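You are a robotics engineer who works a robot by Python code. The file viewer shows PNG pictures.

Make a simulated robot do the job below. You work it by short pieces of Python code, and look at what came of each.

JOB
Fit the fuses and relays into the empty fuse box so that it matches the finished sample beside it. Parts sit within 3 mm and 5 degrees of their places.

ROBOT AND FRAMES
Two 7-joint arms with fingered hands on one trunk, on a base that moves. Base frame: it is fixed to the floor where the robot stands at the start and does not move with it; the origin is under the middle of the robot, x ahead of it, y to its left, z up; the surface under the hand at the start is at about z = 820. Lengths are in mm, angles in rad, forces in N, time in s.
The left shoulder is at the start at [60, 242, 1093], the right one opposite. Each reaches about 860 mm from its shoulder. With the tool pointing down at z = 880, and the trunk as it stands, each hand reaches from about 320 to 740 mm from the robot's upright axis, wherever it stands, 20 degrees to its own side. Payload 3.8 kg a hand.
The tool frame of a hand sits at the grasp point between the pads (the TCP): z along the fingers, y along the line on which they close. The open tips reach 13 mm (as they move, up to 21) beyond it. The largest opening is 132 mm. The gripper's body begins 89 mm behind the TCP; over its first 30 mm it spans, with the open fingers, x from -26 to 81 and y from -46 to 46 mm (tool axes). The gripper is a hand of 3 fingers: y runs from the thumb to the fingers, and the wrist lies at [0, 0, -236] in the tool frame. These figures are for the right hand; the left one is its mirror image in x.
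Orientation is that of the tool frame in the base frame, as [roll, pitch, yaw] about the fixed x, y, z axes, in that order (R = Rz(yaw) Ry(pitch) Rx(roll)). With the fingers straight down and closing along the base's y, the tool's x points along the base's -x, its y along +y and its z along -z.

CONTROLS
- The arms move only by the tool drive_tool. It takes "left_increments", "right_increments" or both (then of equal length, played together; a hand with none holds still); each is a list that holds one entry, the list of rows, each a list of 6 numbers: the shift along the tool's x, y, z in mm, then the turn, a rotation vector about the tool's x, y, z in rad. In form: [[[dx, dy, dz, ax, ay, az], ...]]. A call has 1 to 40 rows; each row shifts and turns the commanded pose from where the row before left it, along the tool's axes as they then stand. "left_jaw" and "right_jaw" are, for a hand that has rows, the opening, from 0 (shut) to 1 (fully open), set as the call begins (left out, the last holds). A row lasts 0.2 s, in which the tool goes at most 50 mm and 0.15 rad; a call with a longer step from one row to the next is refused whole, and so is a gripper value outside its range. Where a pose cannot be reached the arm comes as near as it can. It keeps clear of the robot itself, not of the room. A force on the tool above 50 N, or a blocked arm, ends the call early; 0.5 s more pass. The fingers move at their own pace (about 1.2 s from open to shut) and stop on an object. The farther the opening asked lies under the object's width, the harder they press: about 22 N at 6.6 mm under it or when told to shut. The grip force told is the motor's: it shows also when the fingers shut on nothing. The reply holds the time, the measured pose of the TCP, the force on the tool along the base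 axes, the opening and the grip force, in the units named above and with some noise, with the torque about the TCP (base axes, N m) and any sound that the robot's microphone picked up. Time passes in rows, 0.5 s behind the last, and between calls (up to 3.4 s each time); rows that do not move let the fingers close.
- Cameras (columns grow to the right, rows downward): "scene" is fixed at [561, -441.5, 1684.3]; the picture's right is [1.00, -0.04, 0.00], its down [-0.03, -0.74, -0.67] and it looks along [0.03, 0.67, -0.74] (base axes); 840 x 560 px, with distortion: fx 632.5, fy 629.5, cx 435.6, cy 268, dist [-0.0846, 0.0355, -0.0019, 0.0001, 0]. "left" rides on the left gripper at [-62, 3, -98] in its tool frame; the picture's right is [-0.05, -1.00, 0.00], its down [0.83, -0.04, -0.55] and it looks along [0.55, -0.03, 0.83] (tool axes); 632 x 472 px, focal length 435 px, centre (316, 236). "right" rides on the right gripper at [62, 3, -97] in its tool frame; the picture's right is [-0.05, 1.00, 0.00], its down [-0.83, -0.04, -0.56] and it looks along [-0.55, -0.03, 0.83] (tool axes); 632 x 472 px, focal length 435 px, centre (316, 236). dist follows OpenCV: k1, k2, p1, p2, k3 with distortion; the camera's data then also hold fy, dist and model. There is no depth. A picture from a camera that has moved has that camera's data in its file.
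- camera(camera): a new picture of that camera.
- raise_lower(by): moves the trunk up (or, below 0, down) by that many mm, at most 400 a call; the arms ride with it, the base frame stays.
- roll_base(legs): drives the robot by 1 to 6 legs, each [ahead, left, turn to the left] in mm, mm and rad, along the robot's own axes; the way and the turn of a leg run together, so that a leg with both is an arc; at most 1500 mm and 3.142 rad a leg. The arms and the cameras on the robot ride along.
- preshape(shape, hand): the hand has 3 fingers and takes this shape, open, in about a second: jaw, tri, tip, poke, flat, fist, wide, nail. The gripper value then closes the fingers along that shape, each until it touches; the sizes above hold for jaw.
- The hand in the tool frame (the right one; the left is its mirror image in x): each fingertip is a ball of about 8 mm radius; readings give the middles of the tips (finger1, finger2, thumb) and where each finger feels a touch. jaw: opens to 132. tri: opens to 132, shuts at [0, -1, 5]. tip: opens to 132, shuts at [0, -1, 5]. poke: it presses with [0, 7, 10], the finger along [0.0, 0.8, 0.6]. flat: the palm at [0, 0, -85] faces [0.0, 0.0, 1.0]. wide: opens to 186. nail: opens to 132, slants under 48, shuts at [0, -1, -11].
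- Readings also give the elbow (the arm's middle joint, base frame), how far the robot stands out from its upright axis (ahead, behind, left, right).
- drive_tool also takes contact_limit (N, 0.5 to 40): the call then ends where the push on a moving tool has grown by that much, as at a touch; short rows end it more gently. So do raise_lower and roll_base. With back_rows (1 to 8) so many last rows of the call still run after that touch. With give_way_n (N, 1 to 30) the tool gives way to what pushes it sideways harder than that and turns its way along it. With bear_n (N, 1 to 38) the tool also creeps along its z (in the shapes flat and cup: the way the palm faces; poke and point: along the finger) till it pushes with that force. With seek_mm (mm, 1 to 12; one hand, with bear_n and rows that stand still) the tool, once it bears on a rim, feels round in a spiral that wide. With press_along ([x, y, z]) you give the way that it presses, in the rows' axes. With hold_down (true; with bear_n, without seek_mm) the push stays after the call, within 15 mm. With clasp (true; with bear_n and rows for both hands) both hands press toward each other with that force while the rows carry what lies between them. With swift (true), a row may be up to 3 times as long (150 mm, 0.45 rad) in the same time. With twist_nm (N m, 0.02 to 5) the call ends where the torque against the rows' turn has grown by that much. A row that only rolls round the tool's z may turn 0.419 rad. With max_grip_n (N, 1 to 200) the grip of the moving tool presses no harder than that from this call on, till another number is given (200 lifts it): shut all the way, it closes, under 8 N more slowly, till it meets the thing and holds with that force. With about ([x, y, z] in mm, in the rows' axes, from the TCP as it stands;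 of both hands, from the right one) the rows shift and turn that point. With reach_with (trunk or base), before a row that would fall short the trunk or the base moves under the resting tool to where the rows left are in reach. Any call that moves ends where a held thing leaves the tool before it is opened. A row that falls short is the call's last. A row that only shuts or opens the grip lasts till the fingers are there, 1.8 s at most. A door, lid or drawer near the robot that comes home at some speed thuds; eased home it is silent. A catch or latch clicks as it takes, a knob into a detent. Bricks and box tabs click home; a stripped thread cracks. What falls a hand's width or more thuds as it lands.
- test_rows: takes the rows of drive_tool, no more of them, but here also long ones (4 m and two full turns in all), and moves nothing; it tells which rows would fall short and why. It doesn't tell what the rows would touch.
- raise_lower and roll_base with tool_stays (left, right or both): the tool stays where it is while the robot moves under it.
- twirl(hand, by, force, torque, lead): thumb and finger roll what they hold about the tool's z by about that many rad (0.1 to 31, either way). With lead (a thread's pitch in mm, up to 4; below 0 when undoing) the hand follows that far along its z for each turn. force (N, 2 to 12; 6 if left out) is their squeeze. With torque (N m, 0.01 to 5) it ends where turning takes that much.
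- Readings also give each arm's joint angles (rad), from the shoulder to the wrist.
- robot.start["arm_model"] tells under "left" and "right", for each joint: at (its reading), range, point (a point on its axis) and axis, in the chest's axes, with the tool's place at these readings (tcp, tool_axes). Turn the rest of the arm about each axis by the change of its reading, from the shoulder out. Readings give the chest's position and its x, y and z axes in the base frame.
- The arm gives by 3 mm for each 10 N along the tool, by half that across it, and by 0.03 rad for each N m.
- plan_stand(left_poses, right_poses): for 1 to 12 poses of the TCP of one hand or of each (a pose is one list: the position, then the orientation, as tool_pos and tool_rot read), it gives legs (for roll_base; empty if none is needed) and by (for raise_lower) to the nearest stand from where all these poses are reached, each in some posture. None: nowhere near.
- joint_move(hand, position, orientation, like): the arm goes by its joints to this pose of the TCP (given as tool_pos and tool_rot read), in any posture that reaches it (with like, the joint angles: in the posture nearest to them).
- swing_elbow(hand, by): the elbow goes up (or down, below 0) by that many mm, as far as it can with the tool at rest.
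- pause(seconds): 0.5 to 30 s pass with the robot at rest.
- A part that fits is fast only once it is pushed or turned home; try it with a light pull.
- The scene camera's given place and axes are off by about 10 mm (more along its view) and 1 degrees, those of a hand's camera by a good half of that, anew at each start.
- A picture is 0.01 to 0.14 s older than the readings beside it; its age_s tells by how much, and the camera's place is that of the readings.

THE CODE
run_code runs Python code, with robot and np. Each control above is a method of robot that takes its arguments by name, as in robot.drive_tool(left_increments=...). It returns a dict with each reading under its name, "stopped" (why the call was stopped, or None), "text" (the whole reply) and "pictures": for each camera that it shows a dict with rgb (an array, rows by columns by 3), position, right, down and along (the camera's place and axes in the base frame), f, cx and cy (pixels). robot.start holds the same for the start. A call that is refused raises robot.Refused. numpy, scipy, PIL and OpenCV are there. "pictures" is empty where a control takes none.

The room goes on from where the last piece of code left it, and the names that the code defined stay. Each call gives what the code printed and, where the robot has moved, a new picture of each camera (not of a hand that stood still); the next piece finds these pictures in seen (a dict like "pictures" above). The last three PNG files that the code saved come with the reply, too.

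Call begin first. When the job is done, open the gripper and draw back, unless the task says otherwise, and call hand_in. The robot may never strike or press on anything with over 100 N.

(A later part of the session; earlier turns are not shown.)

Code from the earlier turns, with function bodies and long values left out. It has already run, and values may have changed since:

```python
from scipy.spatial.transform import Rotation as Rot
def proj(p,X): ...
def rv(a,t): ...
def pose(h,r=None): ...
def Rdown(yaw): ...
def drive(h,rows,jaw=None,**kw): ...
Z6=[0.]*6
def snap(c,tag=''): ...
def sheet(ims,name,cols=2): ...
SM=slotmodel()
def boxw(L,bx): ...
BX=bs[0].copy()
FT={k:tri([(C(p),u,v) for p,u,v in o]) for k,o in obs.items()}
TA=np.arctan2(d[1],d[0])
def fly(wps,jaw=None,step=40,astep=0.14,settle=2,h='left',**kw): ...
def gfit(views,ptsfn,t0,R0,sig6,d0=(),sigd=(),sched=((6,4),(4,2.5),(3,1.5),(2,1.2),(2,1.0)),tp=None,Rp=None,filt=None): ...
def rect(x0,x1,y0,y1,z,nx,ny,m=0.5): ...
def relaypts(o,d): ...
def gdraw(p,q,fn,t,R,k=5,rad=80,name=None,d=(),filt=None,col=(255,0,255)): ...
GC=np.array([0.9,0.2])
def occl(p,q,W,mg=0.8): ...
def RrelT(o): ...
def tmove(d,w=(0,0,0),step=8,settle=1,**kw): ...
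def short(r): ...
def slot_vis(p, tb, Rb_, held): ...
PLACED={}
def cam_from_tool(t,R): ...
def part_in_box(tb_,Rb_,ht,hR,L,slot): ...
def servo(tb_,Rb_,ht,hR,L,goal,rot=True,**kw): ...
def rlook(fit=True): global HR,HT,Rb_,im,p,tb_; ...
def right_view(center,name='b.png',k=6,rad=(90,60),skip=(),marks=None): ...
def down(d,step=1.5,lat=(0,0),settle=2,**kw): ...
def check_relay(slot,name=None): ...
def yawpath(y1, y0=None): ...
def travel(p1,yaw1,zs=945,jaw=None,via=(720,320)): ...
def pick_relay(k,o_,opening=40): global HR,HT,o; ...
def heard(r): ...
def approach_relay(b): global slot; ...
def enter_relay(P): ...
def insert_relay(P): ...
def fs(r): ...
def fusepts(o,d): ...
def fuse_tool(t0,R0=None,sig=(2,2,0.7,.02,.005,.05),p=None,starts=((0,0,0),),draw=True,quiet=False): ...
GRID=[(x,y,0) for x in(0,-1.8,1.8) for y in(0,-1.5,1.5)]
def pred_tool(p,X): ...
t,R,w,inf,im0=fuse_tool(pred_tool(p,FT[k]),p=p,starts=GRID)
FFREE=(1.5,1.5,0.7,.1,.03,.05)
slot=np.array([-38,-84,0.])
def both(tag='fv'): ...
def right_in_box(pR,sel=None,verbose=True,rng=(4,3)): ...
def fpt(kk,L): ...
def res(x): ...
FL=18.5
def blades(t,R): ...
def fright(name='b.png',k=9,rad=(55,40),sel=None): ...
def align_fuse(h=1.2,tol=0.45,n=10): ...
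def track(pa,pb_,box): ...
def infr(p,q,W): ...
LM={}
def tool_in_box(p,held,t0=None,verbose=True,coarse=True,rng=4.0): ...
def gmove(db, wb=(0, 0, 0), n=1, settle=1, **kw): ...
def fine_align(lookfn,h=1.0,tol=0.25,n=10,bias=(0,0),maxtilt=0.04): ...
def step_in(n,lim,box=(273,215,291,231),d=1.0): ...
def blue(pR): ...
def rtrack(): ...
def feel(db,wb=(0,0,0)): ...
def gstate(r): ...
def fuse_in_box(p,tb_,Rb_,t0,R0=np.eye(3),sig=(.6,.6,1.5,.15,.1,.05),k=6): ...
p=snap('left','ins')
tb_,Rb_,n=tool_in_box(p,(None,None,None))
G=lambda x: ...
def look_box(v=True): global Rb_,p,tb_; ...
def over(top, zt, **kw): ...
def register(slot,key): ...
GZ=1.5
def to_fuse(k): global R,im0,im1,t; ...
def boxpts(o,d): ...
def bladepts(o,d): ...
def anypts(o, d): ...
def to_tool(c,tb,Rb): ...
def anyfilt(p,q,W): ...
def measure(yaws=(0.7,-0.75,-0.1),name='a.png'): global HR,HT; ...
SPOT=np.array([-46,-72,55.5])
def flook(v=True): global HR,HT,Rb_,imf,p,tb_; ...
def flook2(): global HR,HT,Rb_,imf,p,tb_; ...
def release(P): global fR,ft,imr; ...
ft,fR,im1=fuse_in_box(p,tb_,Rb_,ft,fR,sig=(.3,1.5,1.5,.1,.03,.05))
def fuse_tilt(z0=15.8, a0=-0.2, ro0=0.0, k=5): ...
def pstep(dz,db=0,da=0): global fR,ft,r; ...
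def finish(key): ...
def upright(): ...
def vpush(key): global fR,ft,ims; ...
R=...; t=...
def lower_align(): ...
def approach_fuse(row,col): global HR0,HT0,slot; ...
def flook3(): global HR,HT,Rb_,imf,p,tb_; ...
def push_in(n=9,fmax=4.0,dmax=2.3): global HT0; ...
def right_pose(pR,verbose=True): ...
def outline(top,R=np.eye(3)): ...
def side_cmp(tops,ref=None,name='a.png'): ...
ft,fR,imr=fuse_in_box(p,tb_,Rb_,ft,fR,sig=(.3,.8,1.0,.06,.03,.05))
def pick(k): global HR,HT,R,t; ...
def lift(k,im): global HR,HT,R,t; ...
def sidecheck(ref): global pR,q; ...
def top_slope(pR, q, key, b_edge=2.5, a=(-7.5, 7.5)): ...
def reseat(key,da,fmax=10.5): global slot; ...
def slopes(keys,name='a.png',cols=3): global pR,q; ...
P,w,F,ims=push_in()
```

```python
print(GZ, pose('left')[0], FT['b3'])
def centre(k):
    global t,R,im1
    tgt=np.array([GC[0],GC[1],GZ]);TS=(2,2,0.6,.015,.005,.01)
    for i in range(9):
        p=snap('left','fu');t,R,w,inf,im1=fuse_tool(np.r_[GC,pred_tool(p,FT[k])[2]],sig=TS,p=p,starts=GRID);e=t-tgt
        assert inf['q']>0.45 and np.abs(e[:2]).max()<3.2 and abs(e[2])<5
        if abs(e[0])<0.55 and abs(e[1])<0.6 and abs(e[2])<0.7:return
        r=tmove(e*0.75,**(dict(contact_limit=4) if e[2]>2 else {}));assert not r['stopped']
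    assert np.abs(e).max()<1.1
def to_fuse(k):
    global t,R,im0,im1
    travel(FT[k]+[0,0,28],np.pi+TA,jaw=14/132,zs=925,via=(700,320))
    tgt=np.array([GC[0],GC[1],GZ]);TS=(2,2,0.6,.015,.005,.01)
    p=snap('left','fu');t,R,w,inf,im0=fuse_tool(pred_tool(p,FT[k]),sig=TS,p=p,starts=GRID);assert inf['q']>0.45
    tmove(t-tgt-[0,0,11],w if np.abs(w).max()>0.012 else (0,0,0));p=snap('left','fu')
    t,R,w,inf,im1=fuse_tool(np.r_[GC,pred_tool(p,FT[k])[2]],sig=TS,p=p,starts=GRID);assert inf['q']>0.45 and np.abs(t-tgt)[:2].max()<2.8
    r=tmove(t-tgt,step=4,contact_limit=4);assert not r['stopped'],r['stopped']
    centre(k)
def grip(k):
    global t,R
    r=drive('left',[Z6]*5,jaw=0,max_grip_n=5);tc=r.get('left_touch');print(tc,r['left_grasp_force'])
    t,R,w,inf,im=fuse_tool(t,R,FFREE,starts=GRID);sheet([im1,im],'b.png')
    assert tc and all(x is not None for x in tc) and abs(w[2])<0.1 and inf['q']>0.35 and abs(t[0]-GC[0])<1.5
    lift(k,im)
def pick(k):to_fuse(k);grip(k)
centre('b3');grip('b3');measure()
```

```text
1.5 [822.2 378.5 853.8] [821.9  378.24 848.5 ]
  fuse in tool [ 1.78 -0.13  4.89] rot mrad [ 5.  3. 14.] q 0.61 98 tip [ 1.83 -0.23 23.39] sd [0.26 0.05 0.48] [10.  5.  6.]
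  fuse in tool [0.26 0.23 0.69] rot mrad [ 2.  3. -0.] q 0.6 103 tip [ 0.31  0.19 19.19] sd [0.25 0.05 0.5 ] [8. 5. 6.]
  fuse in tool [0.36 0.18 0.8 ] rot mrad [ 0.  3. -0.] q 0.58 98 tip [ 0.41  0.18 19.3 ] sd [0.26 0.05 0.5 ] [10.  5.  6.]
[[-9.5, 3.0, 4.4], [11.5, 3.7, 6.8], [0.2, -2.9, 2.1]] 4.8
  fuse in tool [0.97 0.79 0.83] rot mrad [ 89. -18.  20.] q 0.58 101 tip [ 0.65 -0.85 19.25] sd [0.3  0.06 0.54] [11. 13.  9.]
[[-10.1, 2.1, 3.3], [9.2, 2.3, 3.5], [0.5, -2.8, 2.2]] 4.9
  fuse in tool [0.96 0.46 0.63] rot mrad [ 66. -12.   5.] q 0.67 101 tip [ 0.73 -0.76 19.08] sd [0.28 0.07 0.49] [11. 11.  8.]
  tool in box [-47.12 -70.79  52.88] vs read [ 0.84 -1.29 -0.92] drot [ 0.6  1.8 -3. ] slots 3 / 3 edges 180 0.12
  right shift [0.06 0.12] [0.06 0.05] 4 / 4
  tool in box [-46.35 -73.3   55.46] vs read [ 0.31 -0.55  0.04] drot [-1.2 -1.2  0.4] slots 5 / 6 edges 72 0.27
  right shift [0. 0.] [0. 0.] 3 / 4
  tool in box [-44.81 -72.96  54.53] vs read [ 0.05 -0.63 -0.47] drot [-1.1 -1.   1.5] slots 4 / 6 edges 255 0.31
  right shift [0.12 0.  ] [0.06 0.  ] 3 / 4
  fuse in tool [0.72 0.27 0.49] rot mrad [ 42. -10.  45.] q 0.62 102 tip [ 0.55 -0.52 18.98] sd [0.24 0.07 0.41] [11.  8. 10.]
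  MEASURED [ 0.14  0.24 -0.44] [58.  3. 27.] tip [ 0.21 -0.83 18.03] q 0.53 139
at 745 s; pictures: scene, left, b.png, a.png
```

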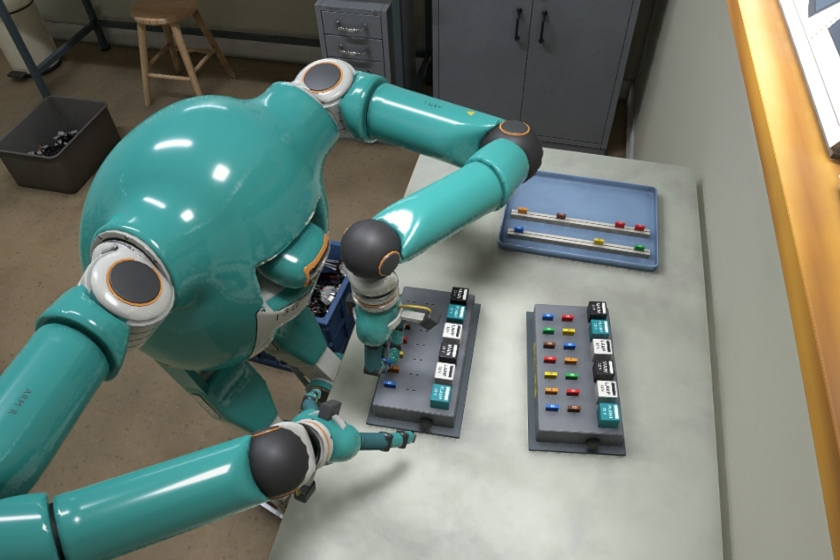

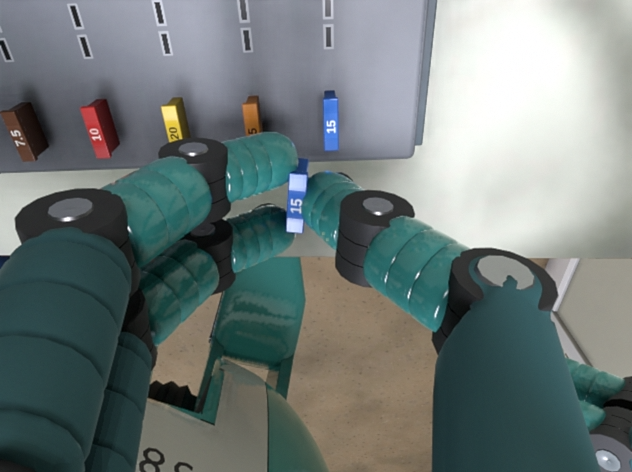

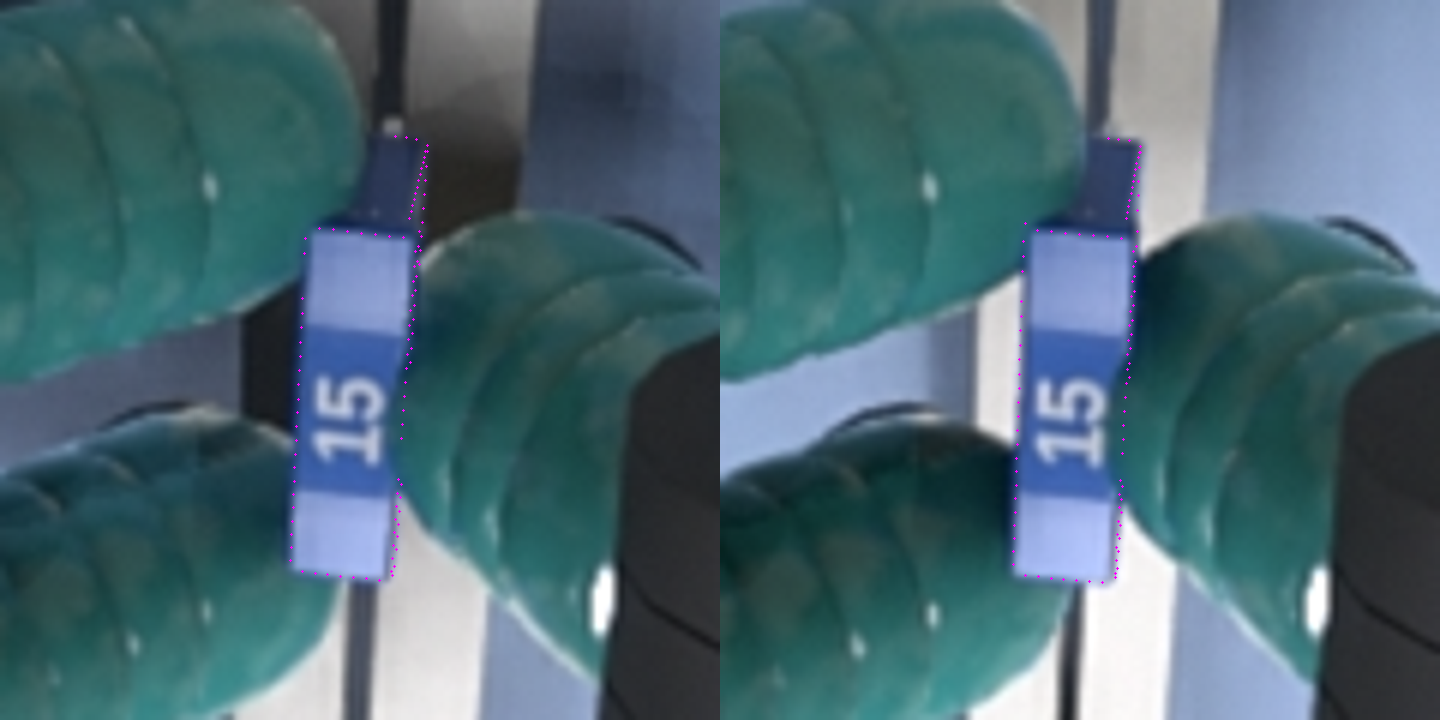

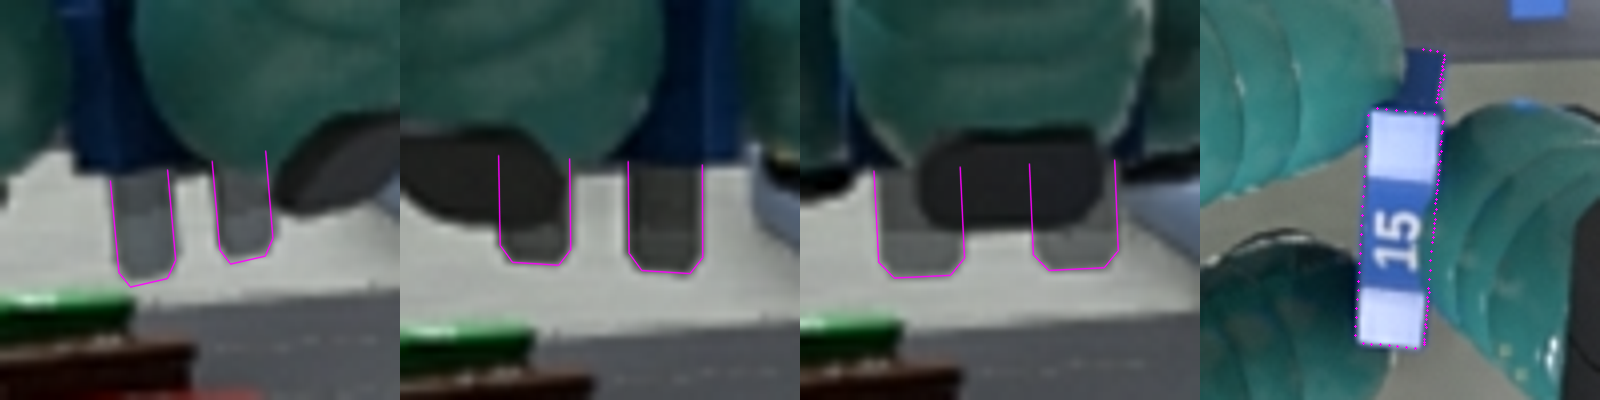

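```python
P=approach_fuse(0,0)
assert np.abs(P-slot)[:2].max()<0.6
P,w,F,ims=push_in()
sheet(ims[-3:],'b.png',3);sidecheck('F0_1')
```

```text
tool in box [-39.64  81.45  34.08] vs read [ 0.38  0.11 -0.06] drot [-2.5  0.7 -0.8] slots 8 / 8 edges 192 0.23
  TIP [-1.88 -2.27 16.03] rot [ 3.  5. 13.] | hand drift [0.01 0.01 0.  ] [ -5.  -1. -11.] q 0.59 slots 8 e 0.23
  tool in box [-39.64  81.44  34.08] vs read [ 0.38  0.11 -0.06] drot [-2.5  0.7 -0.8] slots 8 / 8 edges 192 0.23
  TIP [-1.88 -2.27 16.03] rot [ 3.  5. 14.] | hand drift [0.01 0.02 0.  ] [ -5.  -1. -12.] q 0.61 slots 8 e 0.23
  tool in box [-37.36  85.13  26.08] vs read [-0.36 -1.59 -0.92] drot [-3.7  2.  -0.7] slots 8 / 8 edges 131 0.2
  TIP [0.38 0.98 8.04] rot [-13.   6.  -6.] | hand drift [-0.   -0.13 -0.  ] [13. -2.  6.] q 0.51 slots 8 e 0.2
  TIP [0.48 0.05 3.12] rot [-14.   5.  -4.] | hand drift [ 0.   -0.09 -0.  ] [14. -1.  5.] q 0.44 slots 7 e 0.19
  TIP [-1.    0.74  2.08] rot [ -2. -21.   2.] | hand drift [ 0.   -0.04  0.  ] [ 6. -1. -2.] q 0.56 slots 7 e 0.2
  TIP [ 0.6  -0.34  2.01] rot [  5. -20. -11.] | hand drift [-0.25 -0.8  -0.04] [-2. -1. 12.] q 0.68 slots 7 e 0.2
  TIP [-0.3   0.19  1.93] rot [ 19.  10. -12.] | hand drift [-0.24 -0.65 -0.03] [ 7. -2. 20.] q 0.58 slots 7 e 0.18
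  TOP [ 0.7  0.2 19.4] TIP [0.6 0.8 0.9] rot [34.  4. -7.] | drift [0. 0. 0.] q 0.7 tool [ 0.6  0.6 19. ] F [ 0.  -0.2  0.2] [] 
  TOP [-0.2  0.6 18.8] TIP [-0.1  0.9  0.3] rot [18. -5.  3.] | drift [ 0.   0.7 -0.3] q 0.48 tool [-0.3  0.3 18. ] F [ 0.4 -0.7 -0.3] [] 
  TOP [-0.3  0.5 18.2] TIP [-0.2  0.8 -0.3] rot [ 14.  -4. -19.] | drift [ 0.   0.8 -0.5] q 0.37 tool [-0.4  0.2 17.2] F [ 0.3 -0.5  0.8] [] 
  TOP [-0.4  0.8 17.2] TIP [-0.4  1.2 -1.3] rot [ 19.   1. -16.] | drift [ 0.   1.2 -0.9] q 0.29 tool [-0.4  0.1 15.7] F [-0.2  0.   1.5] [] 
  TOP [-0.5  1.1 16.7] TIP [-0.4  1.6 -1.8] rot [25. -3. 12.] | drift [ 0.   1.6 -0.9] q 0.42 tool [-0.5  0.  15.2] F [-0.2 -0.1  2.4] [] 
  TOP [-0.5  0.9 16.2] TIP [-0.4  1.3 -2.3] rot [ 22.  -4. -15.] | drift [ 0.   1.4 -1.4] q 0.37 tool [-0.5  0.  14.2] F [0.1 0.3 4. ] [] 
  right shift [-0.25 -0.12] [0.1  0.06] 3 / 4
at 755 s; pictures: scene, left, b.png, a.png
```

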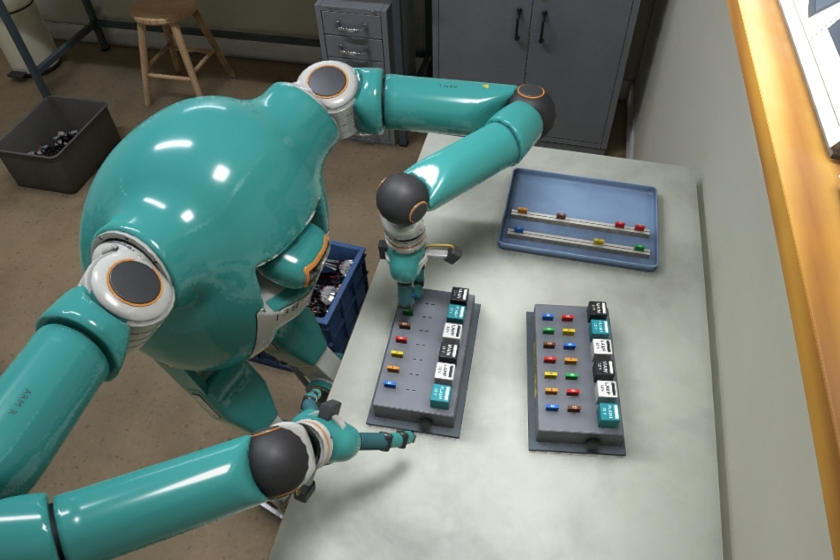

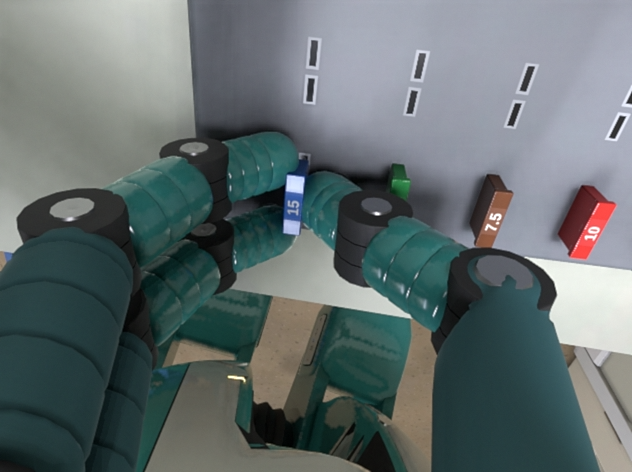

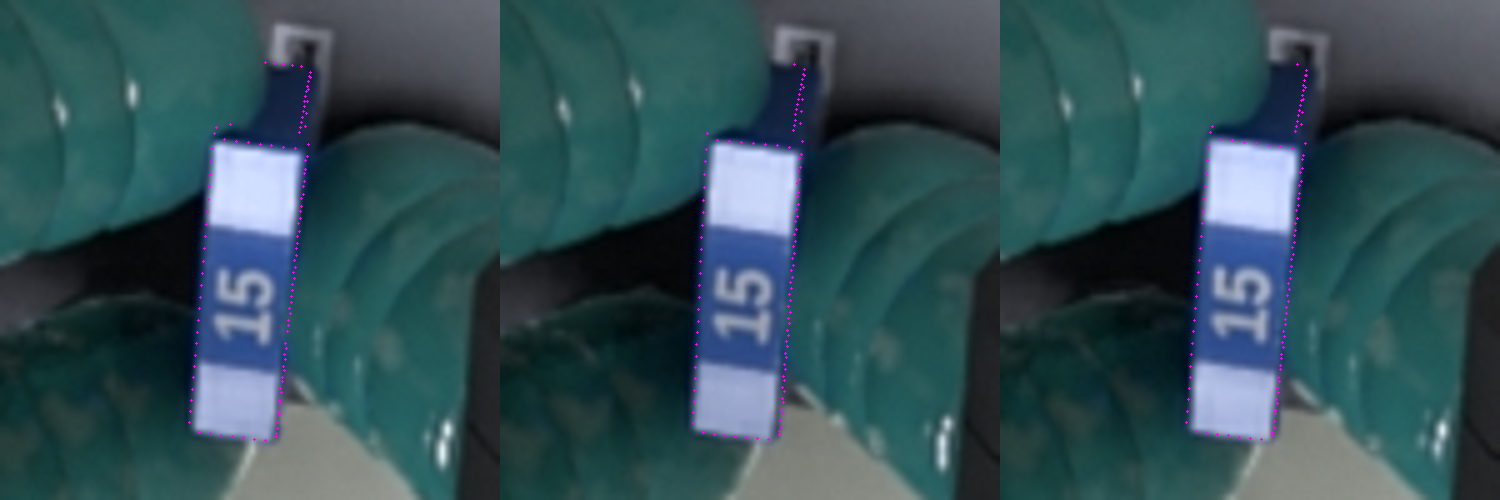

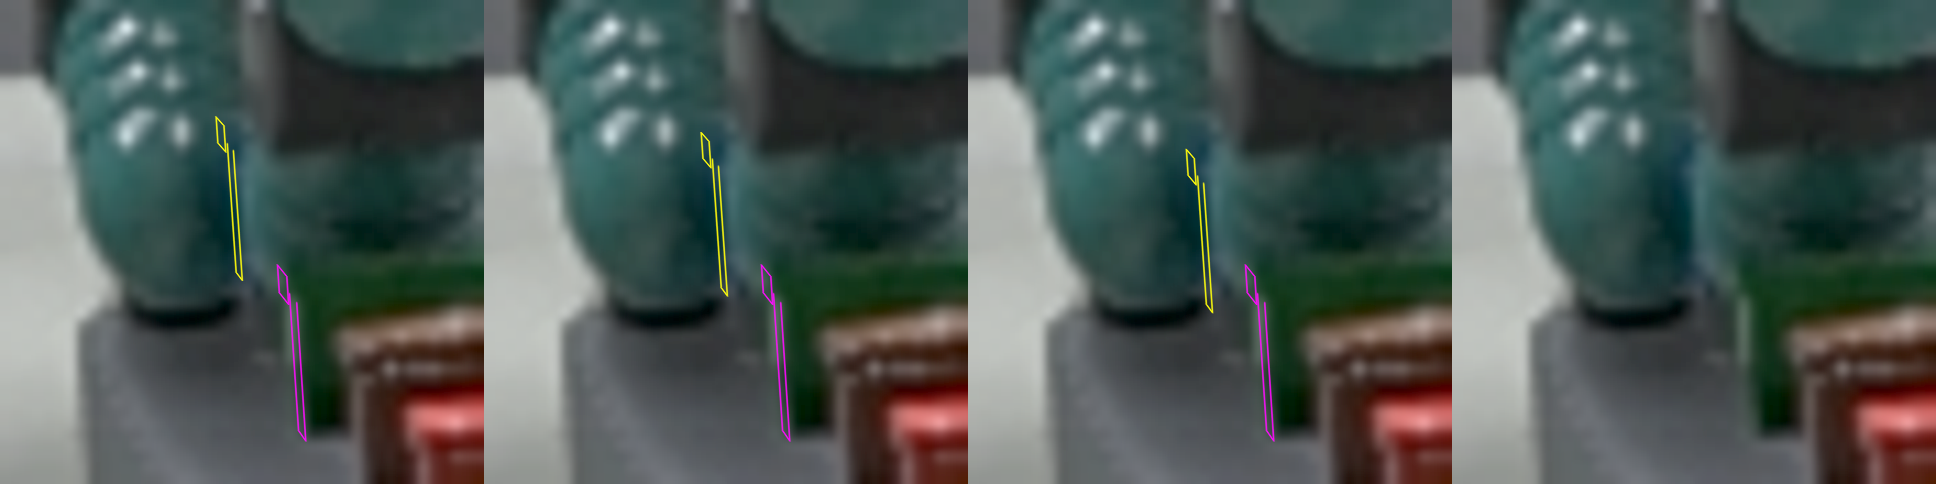

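```python
def stand_fit(z0=16.6):
    cq=cam_from_tool(tb_,Rb_);fl=lambda p,q,W:occl(p,q,(W-tb_)@Rb_,0.3);best=None
    for ro in (0,-0.08,0.08,-0.16,0.16):
        t0=slot+[-0.15,-np.sin(ro)*(z0+0.5),z0]
        o_=gfit([(p,cq)],fusepts,t0,rv([1,0,0],ro),(.3,.8,1.5,.04,.03,.04),filt=fl,sched=((4,2.5),(3,2),(2,1.2),(2,1.0)))
        if best is None or o_[3]['q']>best[3]['q']:best=o_
    t,R,d,inf=best;print('  stands: top',t-slot,'tip',t+R@[0,0,-FL]-slot,'rot',(Rot.from_matrix(R).as_rotvec()*1000).round(0),'q',round(inf['q'],2),inf['n'])
    return t,R,gdraw(p,cq,fusepts,t,R,k=6,rad=50,filt=fl)
def release(P=None):
    global ft,fR,imr
    r=drive('left',[Z6]*1,jaw=0,max_grip_n=1)
    r=down(-1.0,step=1.0,settle=2,jaw=10/132,max_grip_n=5);print('touch',r.get('left_touch'))
    look_box();ft,fR,im0_=stand_fit();sheet([im0_],'a.png',1)
    assert not r.get('left_touch') and 14.5<ft[2]<17.9 and abs((ft-slot)[1])<2.6 and abs((ft+fR@[0,0,-FL]-slot)[1])<1.3
    r=down(-2,step=2,settle=1,jaw=12/132);r=down(-16.5,step=4.5,settle=2)
    look_box();ft,fR,imr=stand_fit(ft[2]);sheet([im0_,imr],'a.png')
    assert abs((ft-slot)[1])<2.6 and 14.5<ft[2]<18
release();vpush('F0_0');slopes(['F0_1','F0_0'],name='c.png',cols=2)
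```

```text
touch [None, None, [-3.1, -15.4, 14.2]]
  tool in box [-38.58  84.02  14.09] vs read [ 0.01  0.13 -0.34] drot [-5.1  0.6 -0.8] slots 6 / 9 edges 76 0.14
  stands: top [-0.5   1.68 16.02] tip [-0.23 -0.02 -2.4 ] rot [-92. -15.  -8.] q 0.61 153
Traceback (most recent call last):
  File "code137", line 18, in <module>
    release();vpush('F0_0');slopes(['F0_1','F0_0'],name='c.png',cols=2)
    ~~~~~~~^^
  File "code137", line 14, in release
    assert not r.get('left_touch') and 14.5<ft[2]<17.9 and abs((ft-slot)[1])<2.6 and abs((ft+fR@[0,0,-FL]-slot)[1])<1.3
           ^^^^^^^^^^^^^^^^^^^^^^^^^^^^^^^^^^^^^^^^^^^^^^^^^^^^^^^^^^^^^^^^^^^^^^^^^^^^^^^^^^^^^^^^^^^^^^^^^^^^^^^^^^^^
AssertionError
at 757 s; pictures: scene, left, a.png
```

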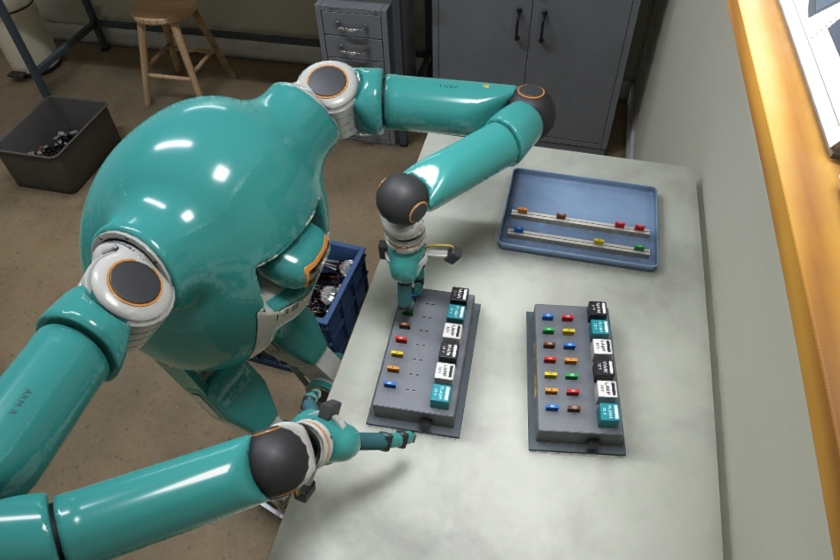

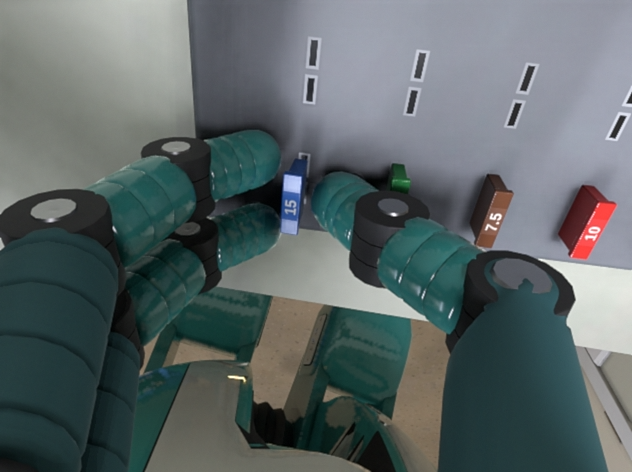

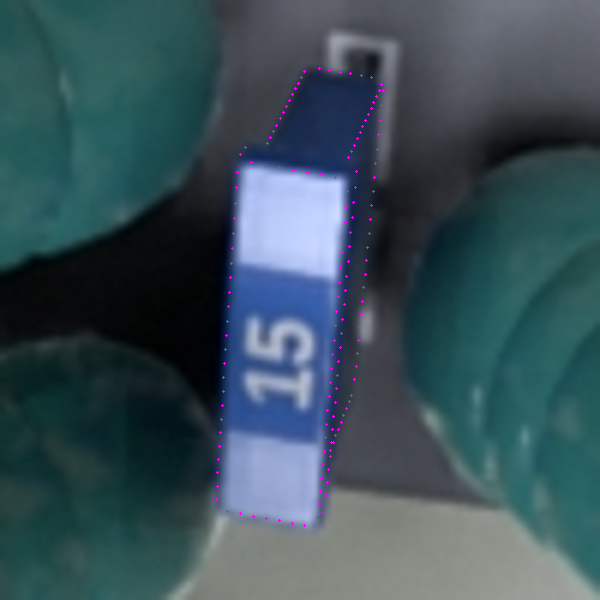

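```python
def release2(im0_):
    global ft,fR,imr
    r=down(-2,step=2,settle=1,jaw=12/132);r=down(-16.5,step=4.5,settle=2)
    look_box();ft,fR,imr=stand_fit(ft[2]);sheet([im0_,imr],'a.png')
    assert abs((ft-slot)[1])<2.6 and 14.5<ft[2]<18
def release(P=None):
    global ft,fR,imr
    r=drive('left',[Z6]*1,jaw=0,max_grip_n=1)
    r=down(-1.8,step=1.8,settle=2,jaw=10/132,max_grip_n=5);tc=[x for x in (r.get('left_touch') or []) if x is not None and x[2]<11];print('touch',r.get('left_touch'))
    look_box();ft,fR,im0_=stand_fit();sheet([im0_],'a.png',1)
    assert not tc and 14.5<ft[2]<17.9 and abs((ft-slot)[1])<2.6 and abs((ft+fR@[0,0,-FL]-slot)[1])<1.3
    release2(im0_)
release2(stand_fit()[2]);vpush('F0_0');slopes(['F0_1','F0_0'],name='c.png',cols=2)
```

```text
stands: top [-0.5   1.68 16.02] tip [-0.23 -0.02 -2.4 ] rot [-92. -15.  -8.] q 0.61 153
  tool in box [-38.58  84.26  32.9 ] vs read [ 0.04 -0.26 -0.2 ] drot [-2.9  3.2 -0.4] slots 8 / 10 edges 153 0.15
  stands: top [-0.45  1.66 15.95] tip [-0.17  0.17 -2.49] rot [-81. -15.  -1.] q 0.54 152
  V offset [-0.46  0.24 -0.1 ] tips y [ 6.3  4.  -6.6]
  F [-1.8  0.6  4.6] tool [ 1.   0.  29.2] lean 0.8 tool touch [False, True, False] []
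  F [-1.8 -0.4  5. ] tool [ 0.7 -0.9 28. ] lean -0.2 tool touch [False, True, False] []
  F [-1.8  0.4  6.2] tool [ 0.2 -1.3 27.4] lean -0.6 tool touch [False, True, False] []
  F [-2.6  0.4  7.6] tool [ 0.2 -0.9 26.8] lean -0.2 tool touch [False, True, False] []
  F [-2.7  0.2  9. ] tool [ 0.3 -1.3 26.3] lean -0.5 tool touch [False, True, False] []
  F [-1.9  0.2 12.5] tool [ 0.2 -1.  25.8] lean -0.2 tool touch [False, True, True] []
  F [-2.8  0.3 14.4] tool [ 0.3 -1.7 25.2] lean -0.9 tool touch [False, True, True] []
  F [-3.  -0.8 15. ] tool [ 0.4 -0.7 24.9] lean -0.0 tool touch [False, True, True] []
  tool in box [-36.48  85.15  45.24] vs read [-0.79 -1.21 -0.11] drot [-0.6  1.9  1.6] slots 8 / 10 edges 232 0.26
  fuse top - slot [-0.22  0.18 11.9 ] rot [-14.   4.  10.] q 0.7 124 sd [0.32 0.06 0.64]
Traceback (most recent call last):
  File "code138", line 13, in <module>
    release2(stand_fit()[2]);vpush('F0_0');slopes(['F0_1','F0_0'],name='c.png',cols=2)
                             ~~~~~^^^^^^^^
  File "code112", line 57, in vpush
    finish(key);assert snapd
                       ^^^^^
AssertionError
at 772 s; pictures: scene, left, a.png, b.png
```

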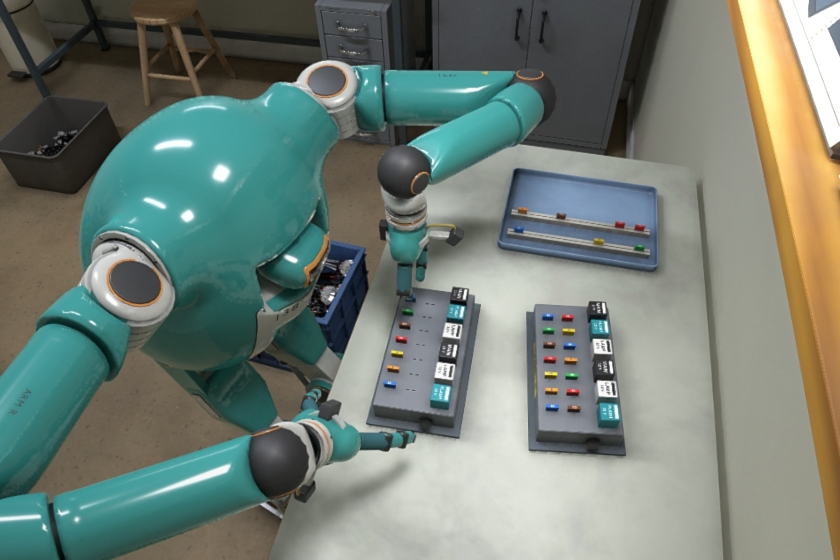

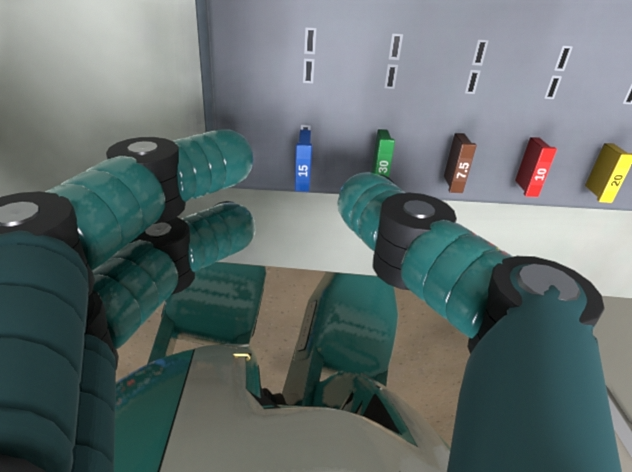

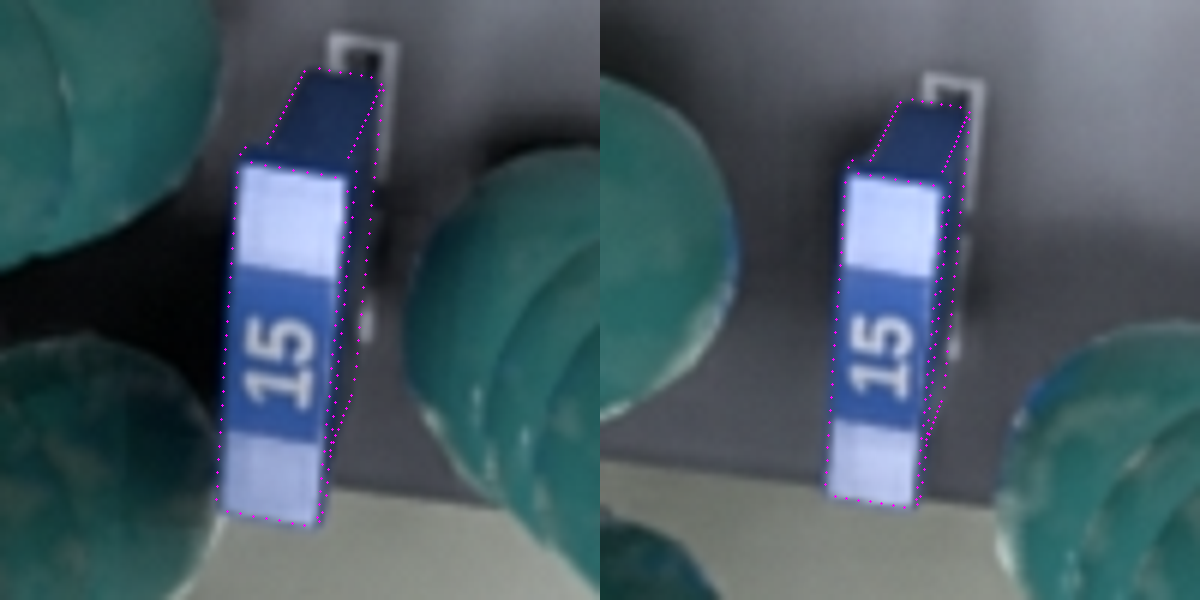

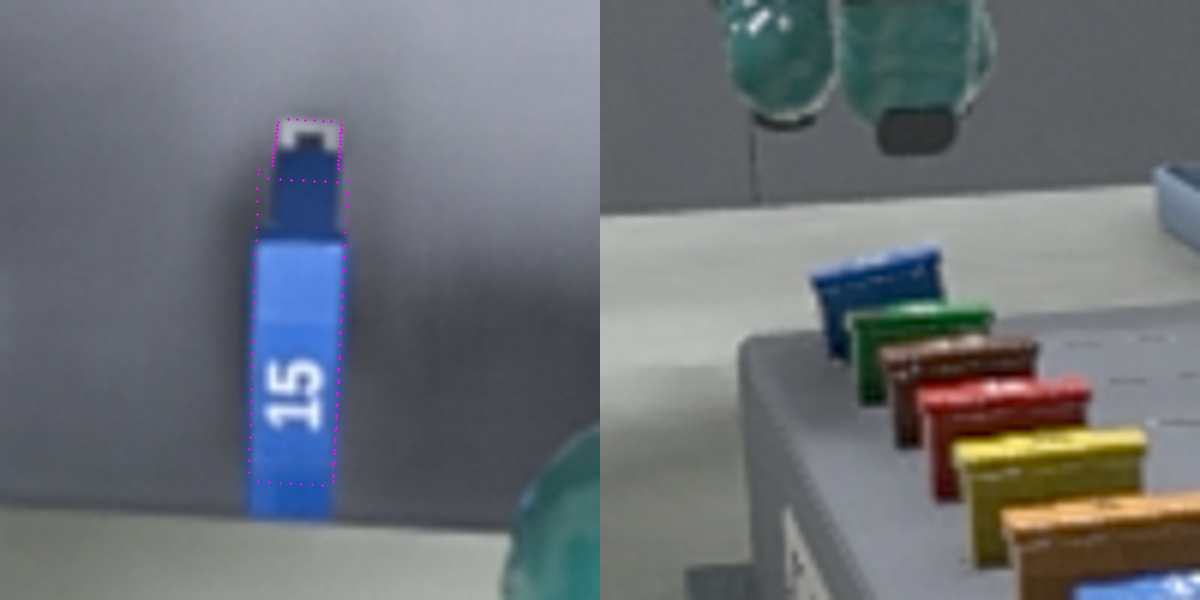

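```python
def reseat(key,da,fmax=10.5,ztop=12,db=0):
    global slot
    slot=LM[key][0]*[1,1,0];keep=LM.pop(key)
    try:
        fly([(boxw(slot+[da,5,ztop+21],BX)[0],Rdown(np.pi+BX[3]))]);r=drive('left',[Z6]*4,jaw=0,max_grip_n=1.5);th=np.array(r['left_fingertips'])[2];print('tips',r['left_fingertips'])
        goal=slot+[da+th[0],db-th[1],ztop+th[2]+8+3]
        for i in range(5):
            look_box(False);e=goal-tb_
            if i and np.abs(e[:2]).max()<0.7 and abs(e[2])<1:break
            gmove(e*(1 if i<2 else 0.7),n=2,settle=2,contact_limit=5)
        d=0;sn=False
        for i in range(16):
            r=gmove([0,d,-1.2],settle=3);F=rv([0,0,1],BX[3]).T@np.array(r['left_mean force']);look_box(False);sn=sn or bool(heard(r));eb=(tb_-goal)[1]
            d=-np.clip(0.8*eb,-0.8,0.8) if abs(eb)>0.7 else 0
            print('  F',F.round(1),'tool',(tb_-slot).round(1),r.get('left_touch'),heard(r))
            if (F[2]>fmax and (sn or ztop<13 or F[2]>13.5)) or np.hypot(F[0],F[1])>4.5:break
        down(-14,step=3.5,settle=2)
    finally:LM[key]=keep
    return sn
print(reseat('F0_0',3.5,ztop=15.3))
down(-10,step=5,jaw=24/132,max_grip_n=200);slopes(['F0_1','F0_0'],name='c.png',cols=2)
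```

```text
tips [[-12.6, 5.1, 4.6], [12.1, 3.8, 4.6], [0.3, -7.0, 3.8]]
  F [ 0.5 -0.4  1.3] tool [ 3.3  6.4 29.4] [None, None, [-2.5, -6.5, 12.0]] []
  F [ 0.2 -0.2  2.7] tool [ 3.5  6.2 29.1] [None, None, [-3.2, -7.3, 11.9]] []
  F [ 1.1 -1.   4.1] tool [ 4.2  6.8 28.4] [None, None, [-3.6, -7.1, 12.7]] []
  F [1.3 0.3 3.9] tool [ 4.6  6.8 27.3] [None, None, [-1.7, -5.4, 12.3]] []
  F [ 1.3 -0.3  7. ] tool [ 4.2  7.1 26.6] [None, None, [-0.4, -6.0, 12.7]] ['heard: snap']
  F [ 1.2 -0.3  6.8] tool [ 4.   6.6 25.9] [None, None, [-0.3, -5.4, 10.8]] []
  F [ 1.1 -0.3  6.9] tool [ 3.8  6.5 24.8] [None, None, [2.0, -6.2, 12.1]] []
  F [ 1.7 -0.6 10. ] tool [ 3.7  6.6 24.4] [None, None, [0.0, -6.3, 12.3]] []
  F [ 0.2 -0.6 10.4] tool [ 3.9  6.7 24.3] [None, None, [0.9, -4.7, 12.6]] []
  F [ 2.  -0.8 14.5] tool [ 3.8  6.5 23.5] [None, None, [1.2, -4.3, 12.4]] []
True
  right shift [ 0.   -0.25] [0.16 0.06] 3 / 4
at 787 s; pictures: scene, left, c.png
```

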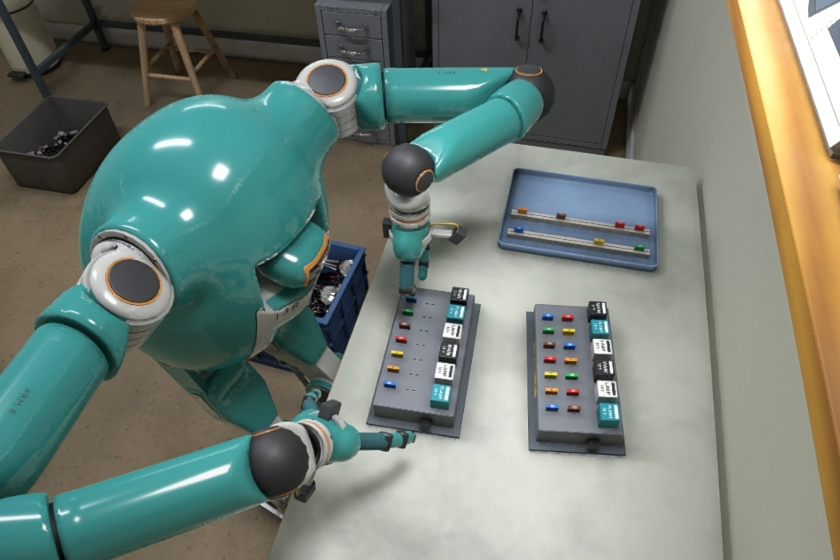

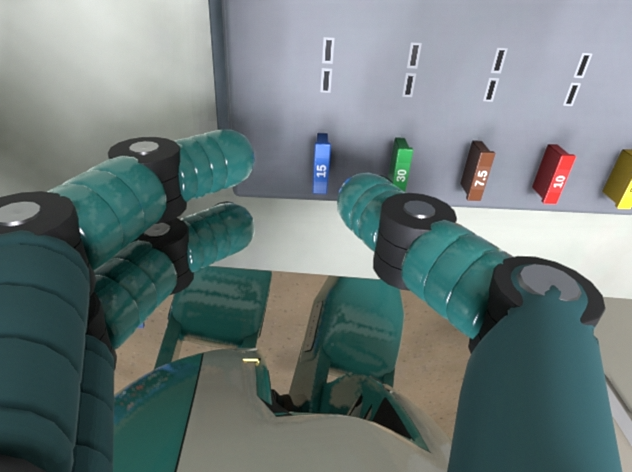

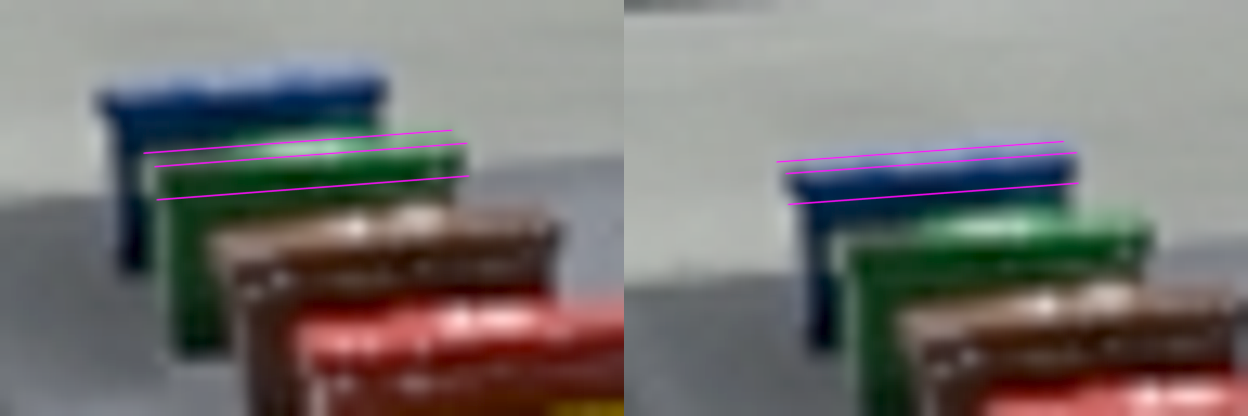

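```python
print({k:(v[0].round(1),v[1]) for k,v in PLACED.items()}); print(list(LM),SPOT)
for col in (0,6):
    slot=np.array([-6,84-28*col,0.]);fly([(boxw(slot+[0,0,52],BX)[0],Rdown(np.pi+BX[3]))]);look_box();print(p['erms'])
```

```text
{'R57': (array([42. , 57. , 12.5]), array([14. , 14. , 12.5])), 'R19': (array([42. , 19. , 12.5]), array([14. , 14. , 12.5])), 'R-95': (array([ 42. , -95. ,  12.5]), array([14. , 14. , 12.5])), 'R95': (array([42. , 95. , 12.5]), array([14. , 14. , 12.5])), 'R-57': (array([ 42. , -57. ,  12.5]), array([14. , 14. , 12.5])), 'R-19': (array([ 42. , -19. ,  12.5]), array([14. , 14. , 12.5])), 'F0_6': (array([-38., -84.,   6.]), array([9.5, 2.5, 6. ])), 'F0_5': (array([-38., -56.,   6.]), array([9.5, 2.5, 6. ])), 'F0_4': (array([-38., -28.,   6.]), array([9.5, 2.5, 6. ])), 'F0_3': (array([-38.,   0.,   6.]), array([9.5, 2.5, 6. ])), 'F0_2': (array([-38.,  28.,   6.]), array([9.5, 2.5, 6. ])), 'F0_1': (array([-38.,  56.,   6.]), array([9.5, 2.5, 6. ])), 'F0_0': (array([-38.,  84.,   6.]), array([9.5, 2.5, 6. ]))}
['F0_6', 'F0_5', 'F0_4', 'F0_3', 'F0_2', 'F0_1', 'F0_0'] [-46.  -72.   55.5]
  tool in box [-6.15 84.11 52.35] vs read [-0.76 -0.28 -0.26] drot [-0.   0.8 -0.3] slots 10 / 10 edges 115 0.4
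0.4027686548419259
  tool in box [ -4.57 -83.48  49.89] vs read [ 0.37 -0.69 -0.14] drot [ 0.3 -0.1 -0.4] slots 3 / 3 edges 71 0.28
0.2772839179534623
at 789 s; pictures: scene, left
```

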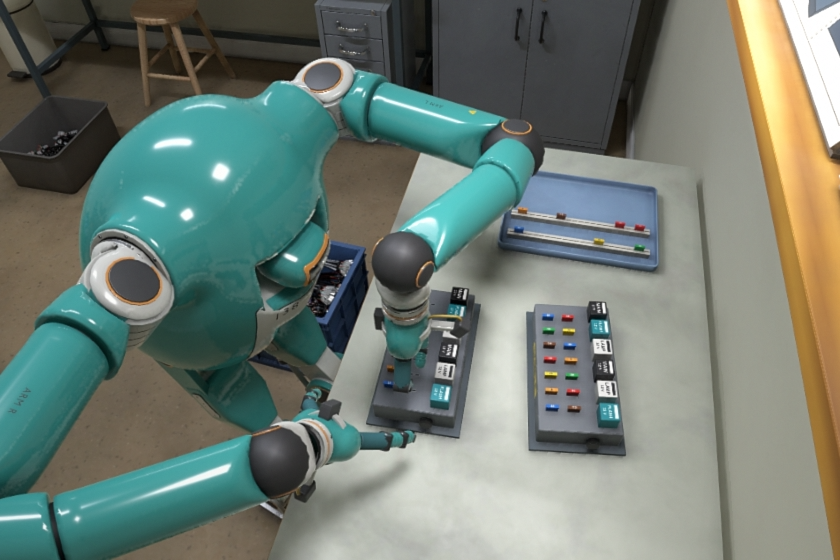

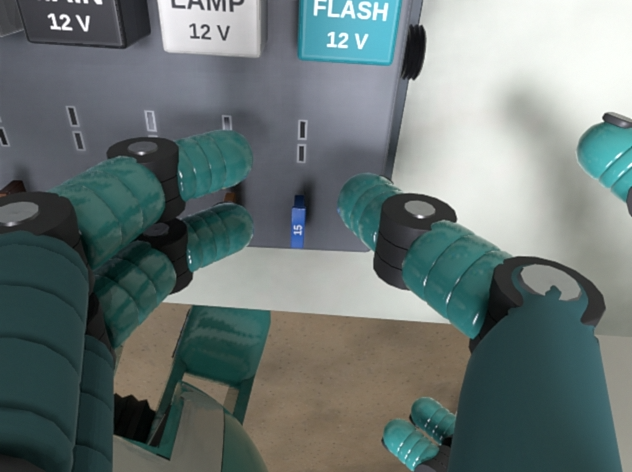

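```python
MAP={}
for col in range(6,-1,-1):
    slot=np.array([-6,84-28*col,0.]);fly([(boxw(slot+[-3,0,36],BX)[0],Rdown(np.pi+BX[3]))],settle=3) if col==6 else gmove([0,28,0],n=2,settle=3)
    if col==6:drive('left',[Z6]*4,jaw=60/132)
    look_box();MAP[col]=(p,cam_from_tool(tb_,Rb_),tb_.copy(),Rb_.copy())
    e=proj(MAP[col][1],SM[p['idx'],:3])-p['uv'];print('   col',col,'slot b',SM[p['idx'],1],'res px',np.abs(e).max().round(2))
sheet([MAP[c][0]['rgb'] for c in (6,4,2,0)],'a.png',2)
```

```text
tool in box [ -9.41 -84.41  34.87] vs read [ 0.71 -0.92  0.19] drot [-1.3  0.9 -0.9] slots 4 / 4 edges 136 0.22
   col 6 slot b [-56. -56. -84. -84.] res px 0.27
  tool in box [-11.21 -56.26  35.14] vs read [ 0.06  0.02 -0.55] drot [ 0.4  2.2 -0.2] slots 7 / 7 edges 201 0.18
   col 5 slot b [ 28. -28. -28. -56. -56. -84. -84.] res px 0.17
  tool in box [-10.72 -29.06  34.64] vs read [ 0.79 -0.22  0.51] drot [-0.5  2.7 -2.6] slots 9 / 9 edges 201 0.19
   col 4 slot b [ 56.   0.   0. -28. -28. -56. -56. -84. -84.] res px 0.22
  tool in box [-10.55  -1.48  35.83] vs read [ 0.01 -1.34  0.2 ] drot [-0.5  2.  -0.6] slots 11 / 11 edges 201 0.2
   col 3 slot b [ 84.  28.  28.   0.   0. -28. -28. -56. -56. -84. -84.] res px 0.16
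  tool in box [-10.62  25.54  35.11] vs read [ 0.07 -1.17 -0.31] drot [ 0.2  2.5 -0. ] slots 11 / 12 edges 187 0.28
   col 2 slot b [ 56.  56.  28.  28.   0.   0. -28. -28. -56. -56. -84.] res px 0.3
  tool in box [-12.21  54.08  35.07] vs read [-0.22 -0.28  0.19] drot [ 0.5  1.2 -0. ] slots 11 / 12 edges 198 0.25
   col 1 slot b [ 84.  84.  56.  56.  28.  28.   0.   0. -28. -28. -56.] res px 0.26
  tool in box [-11.07  81.99  35.34] vs read [ 0.   -0.03 -0.19] drot [ 0.4  2.7 -0.9] slots 9 / 10 edges 144 0.16
   col 0 slot b [ 84.  84.  56.  56.  28.  28.   0.   0. -28.] res px 0.19
at 798 s; pictures: scene, left, a.png
```

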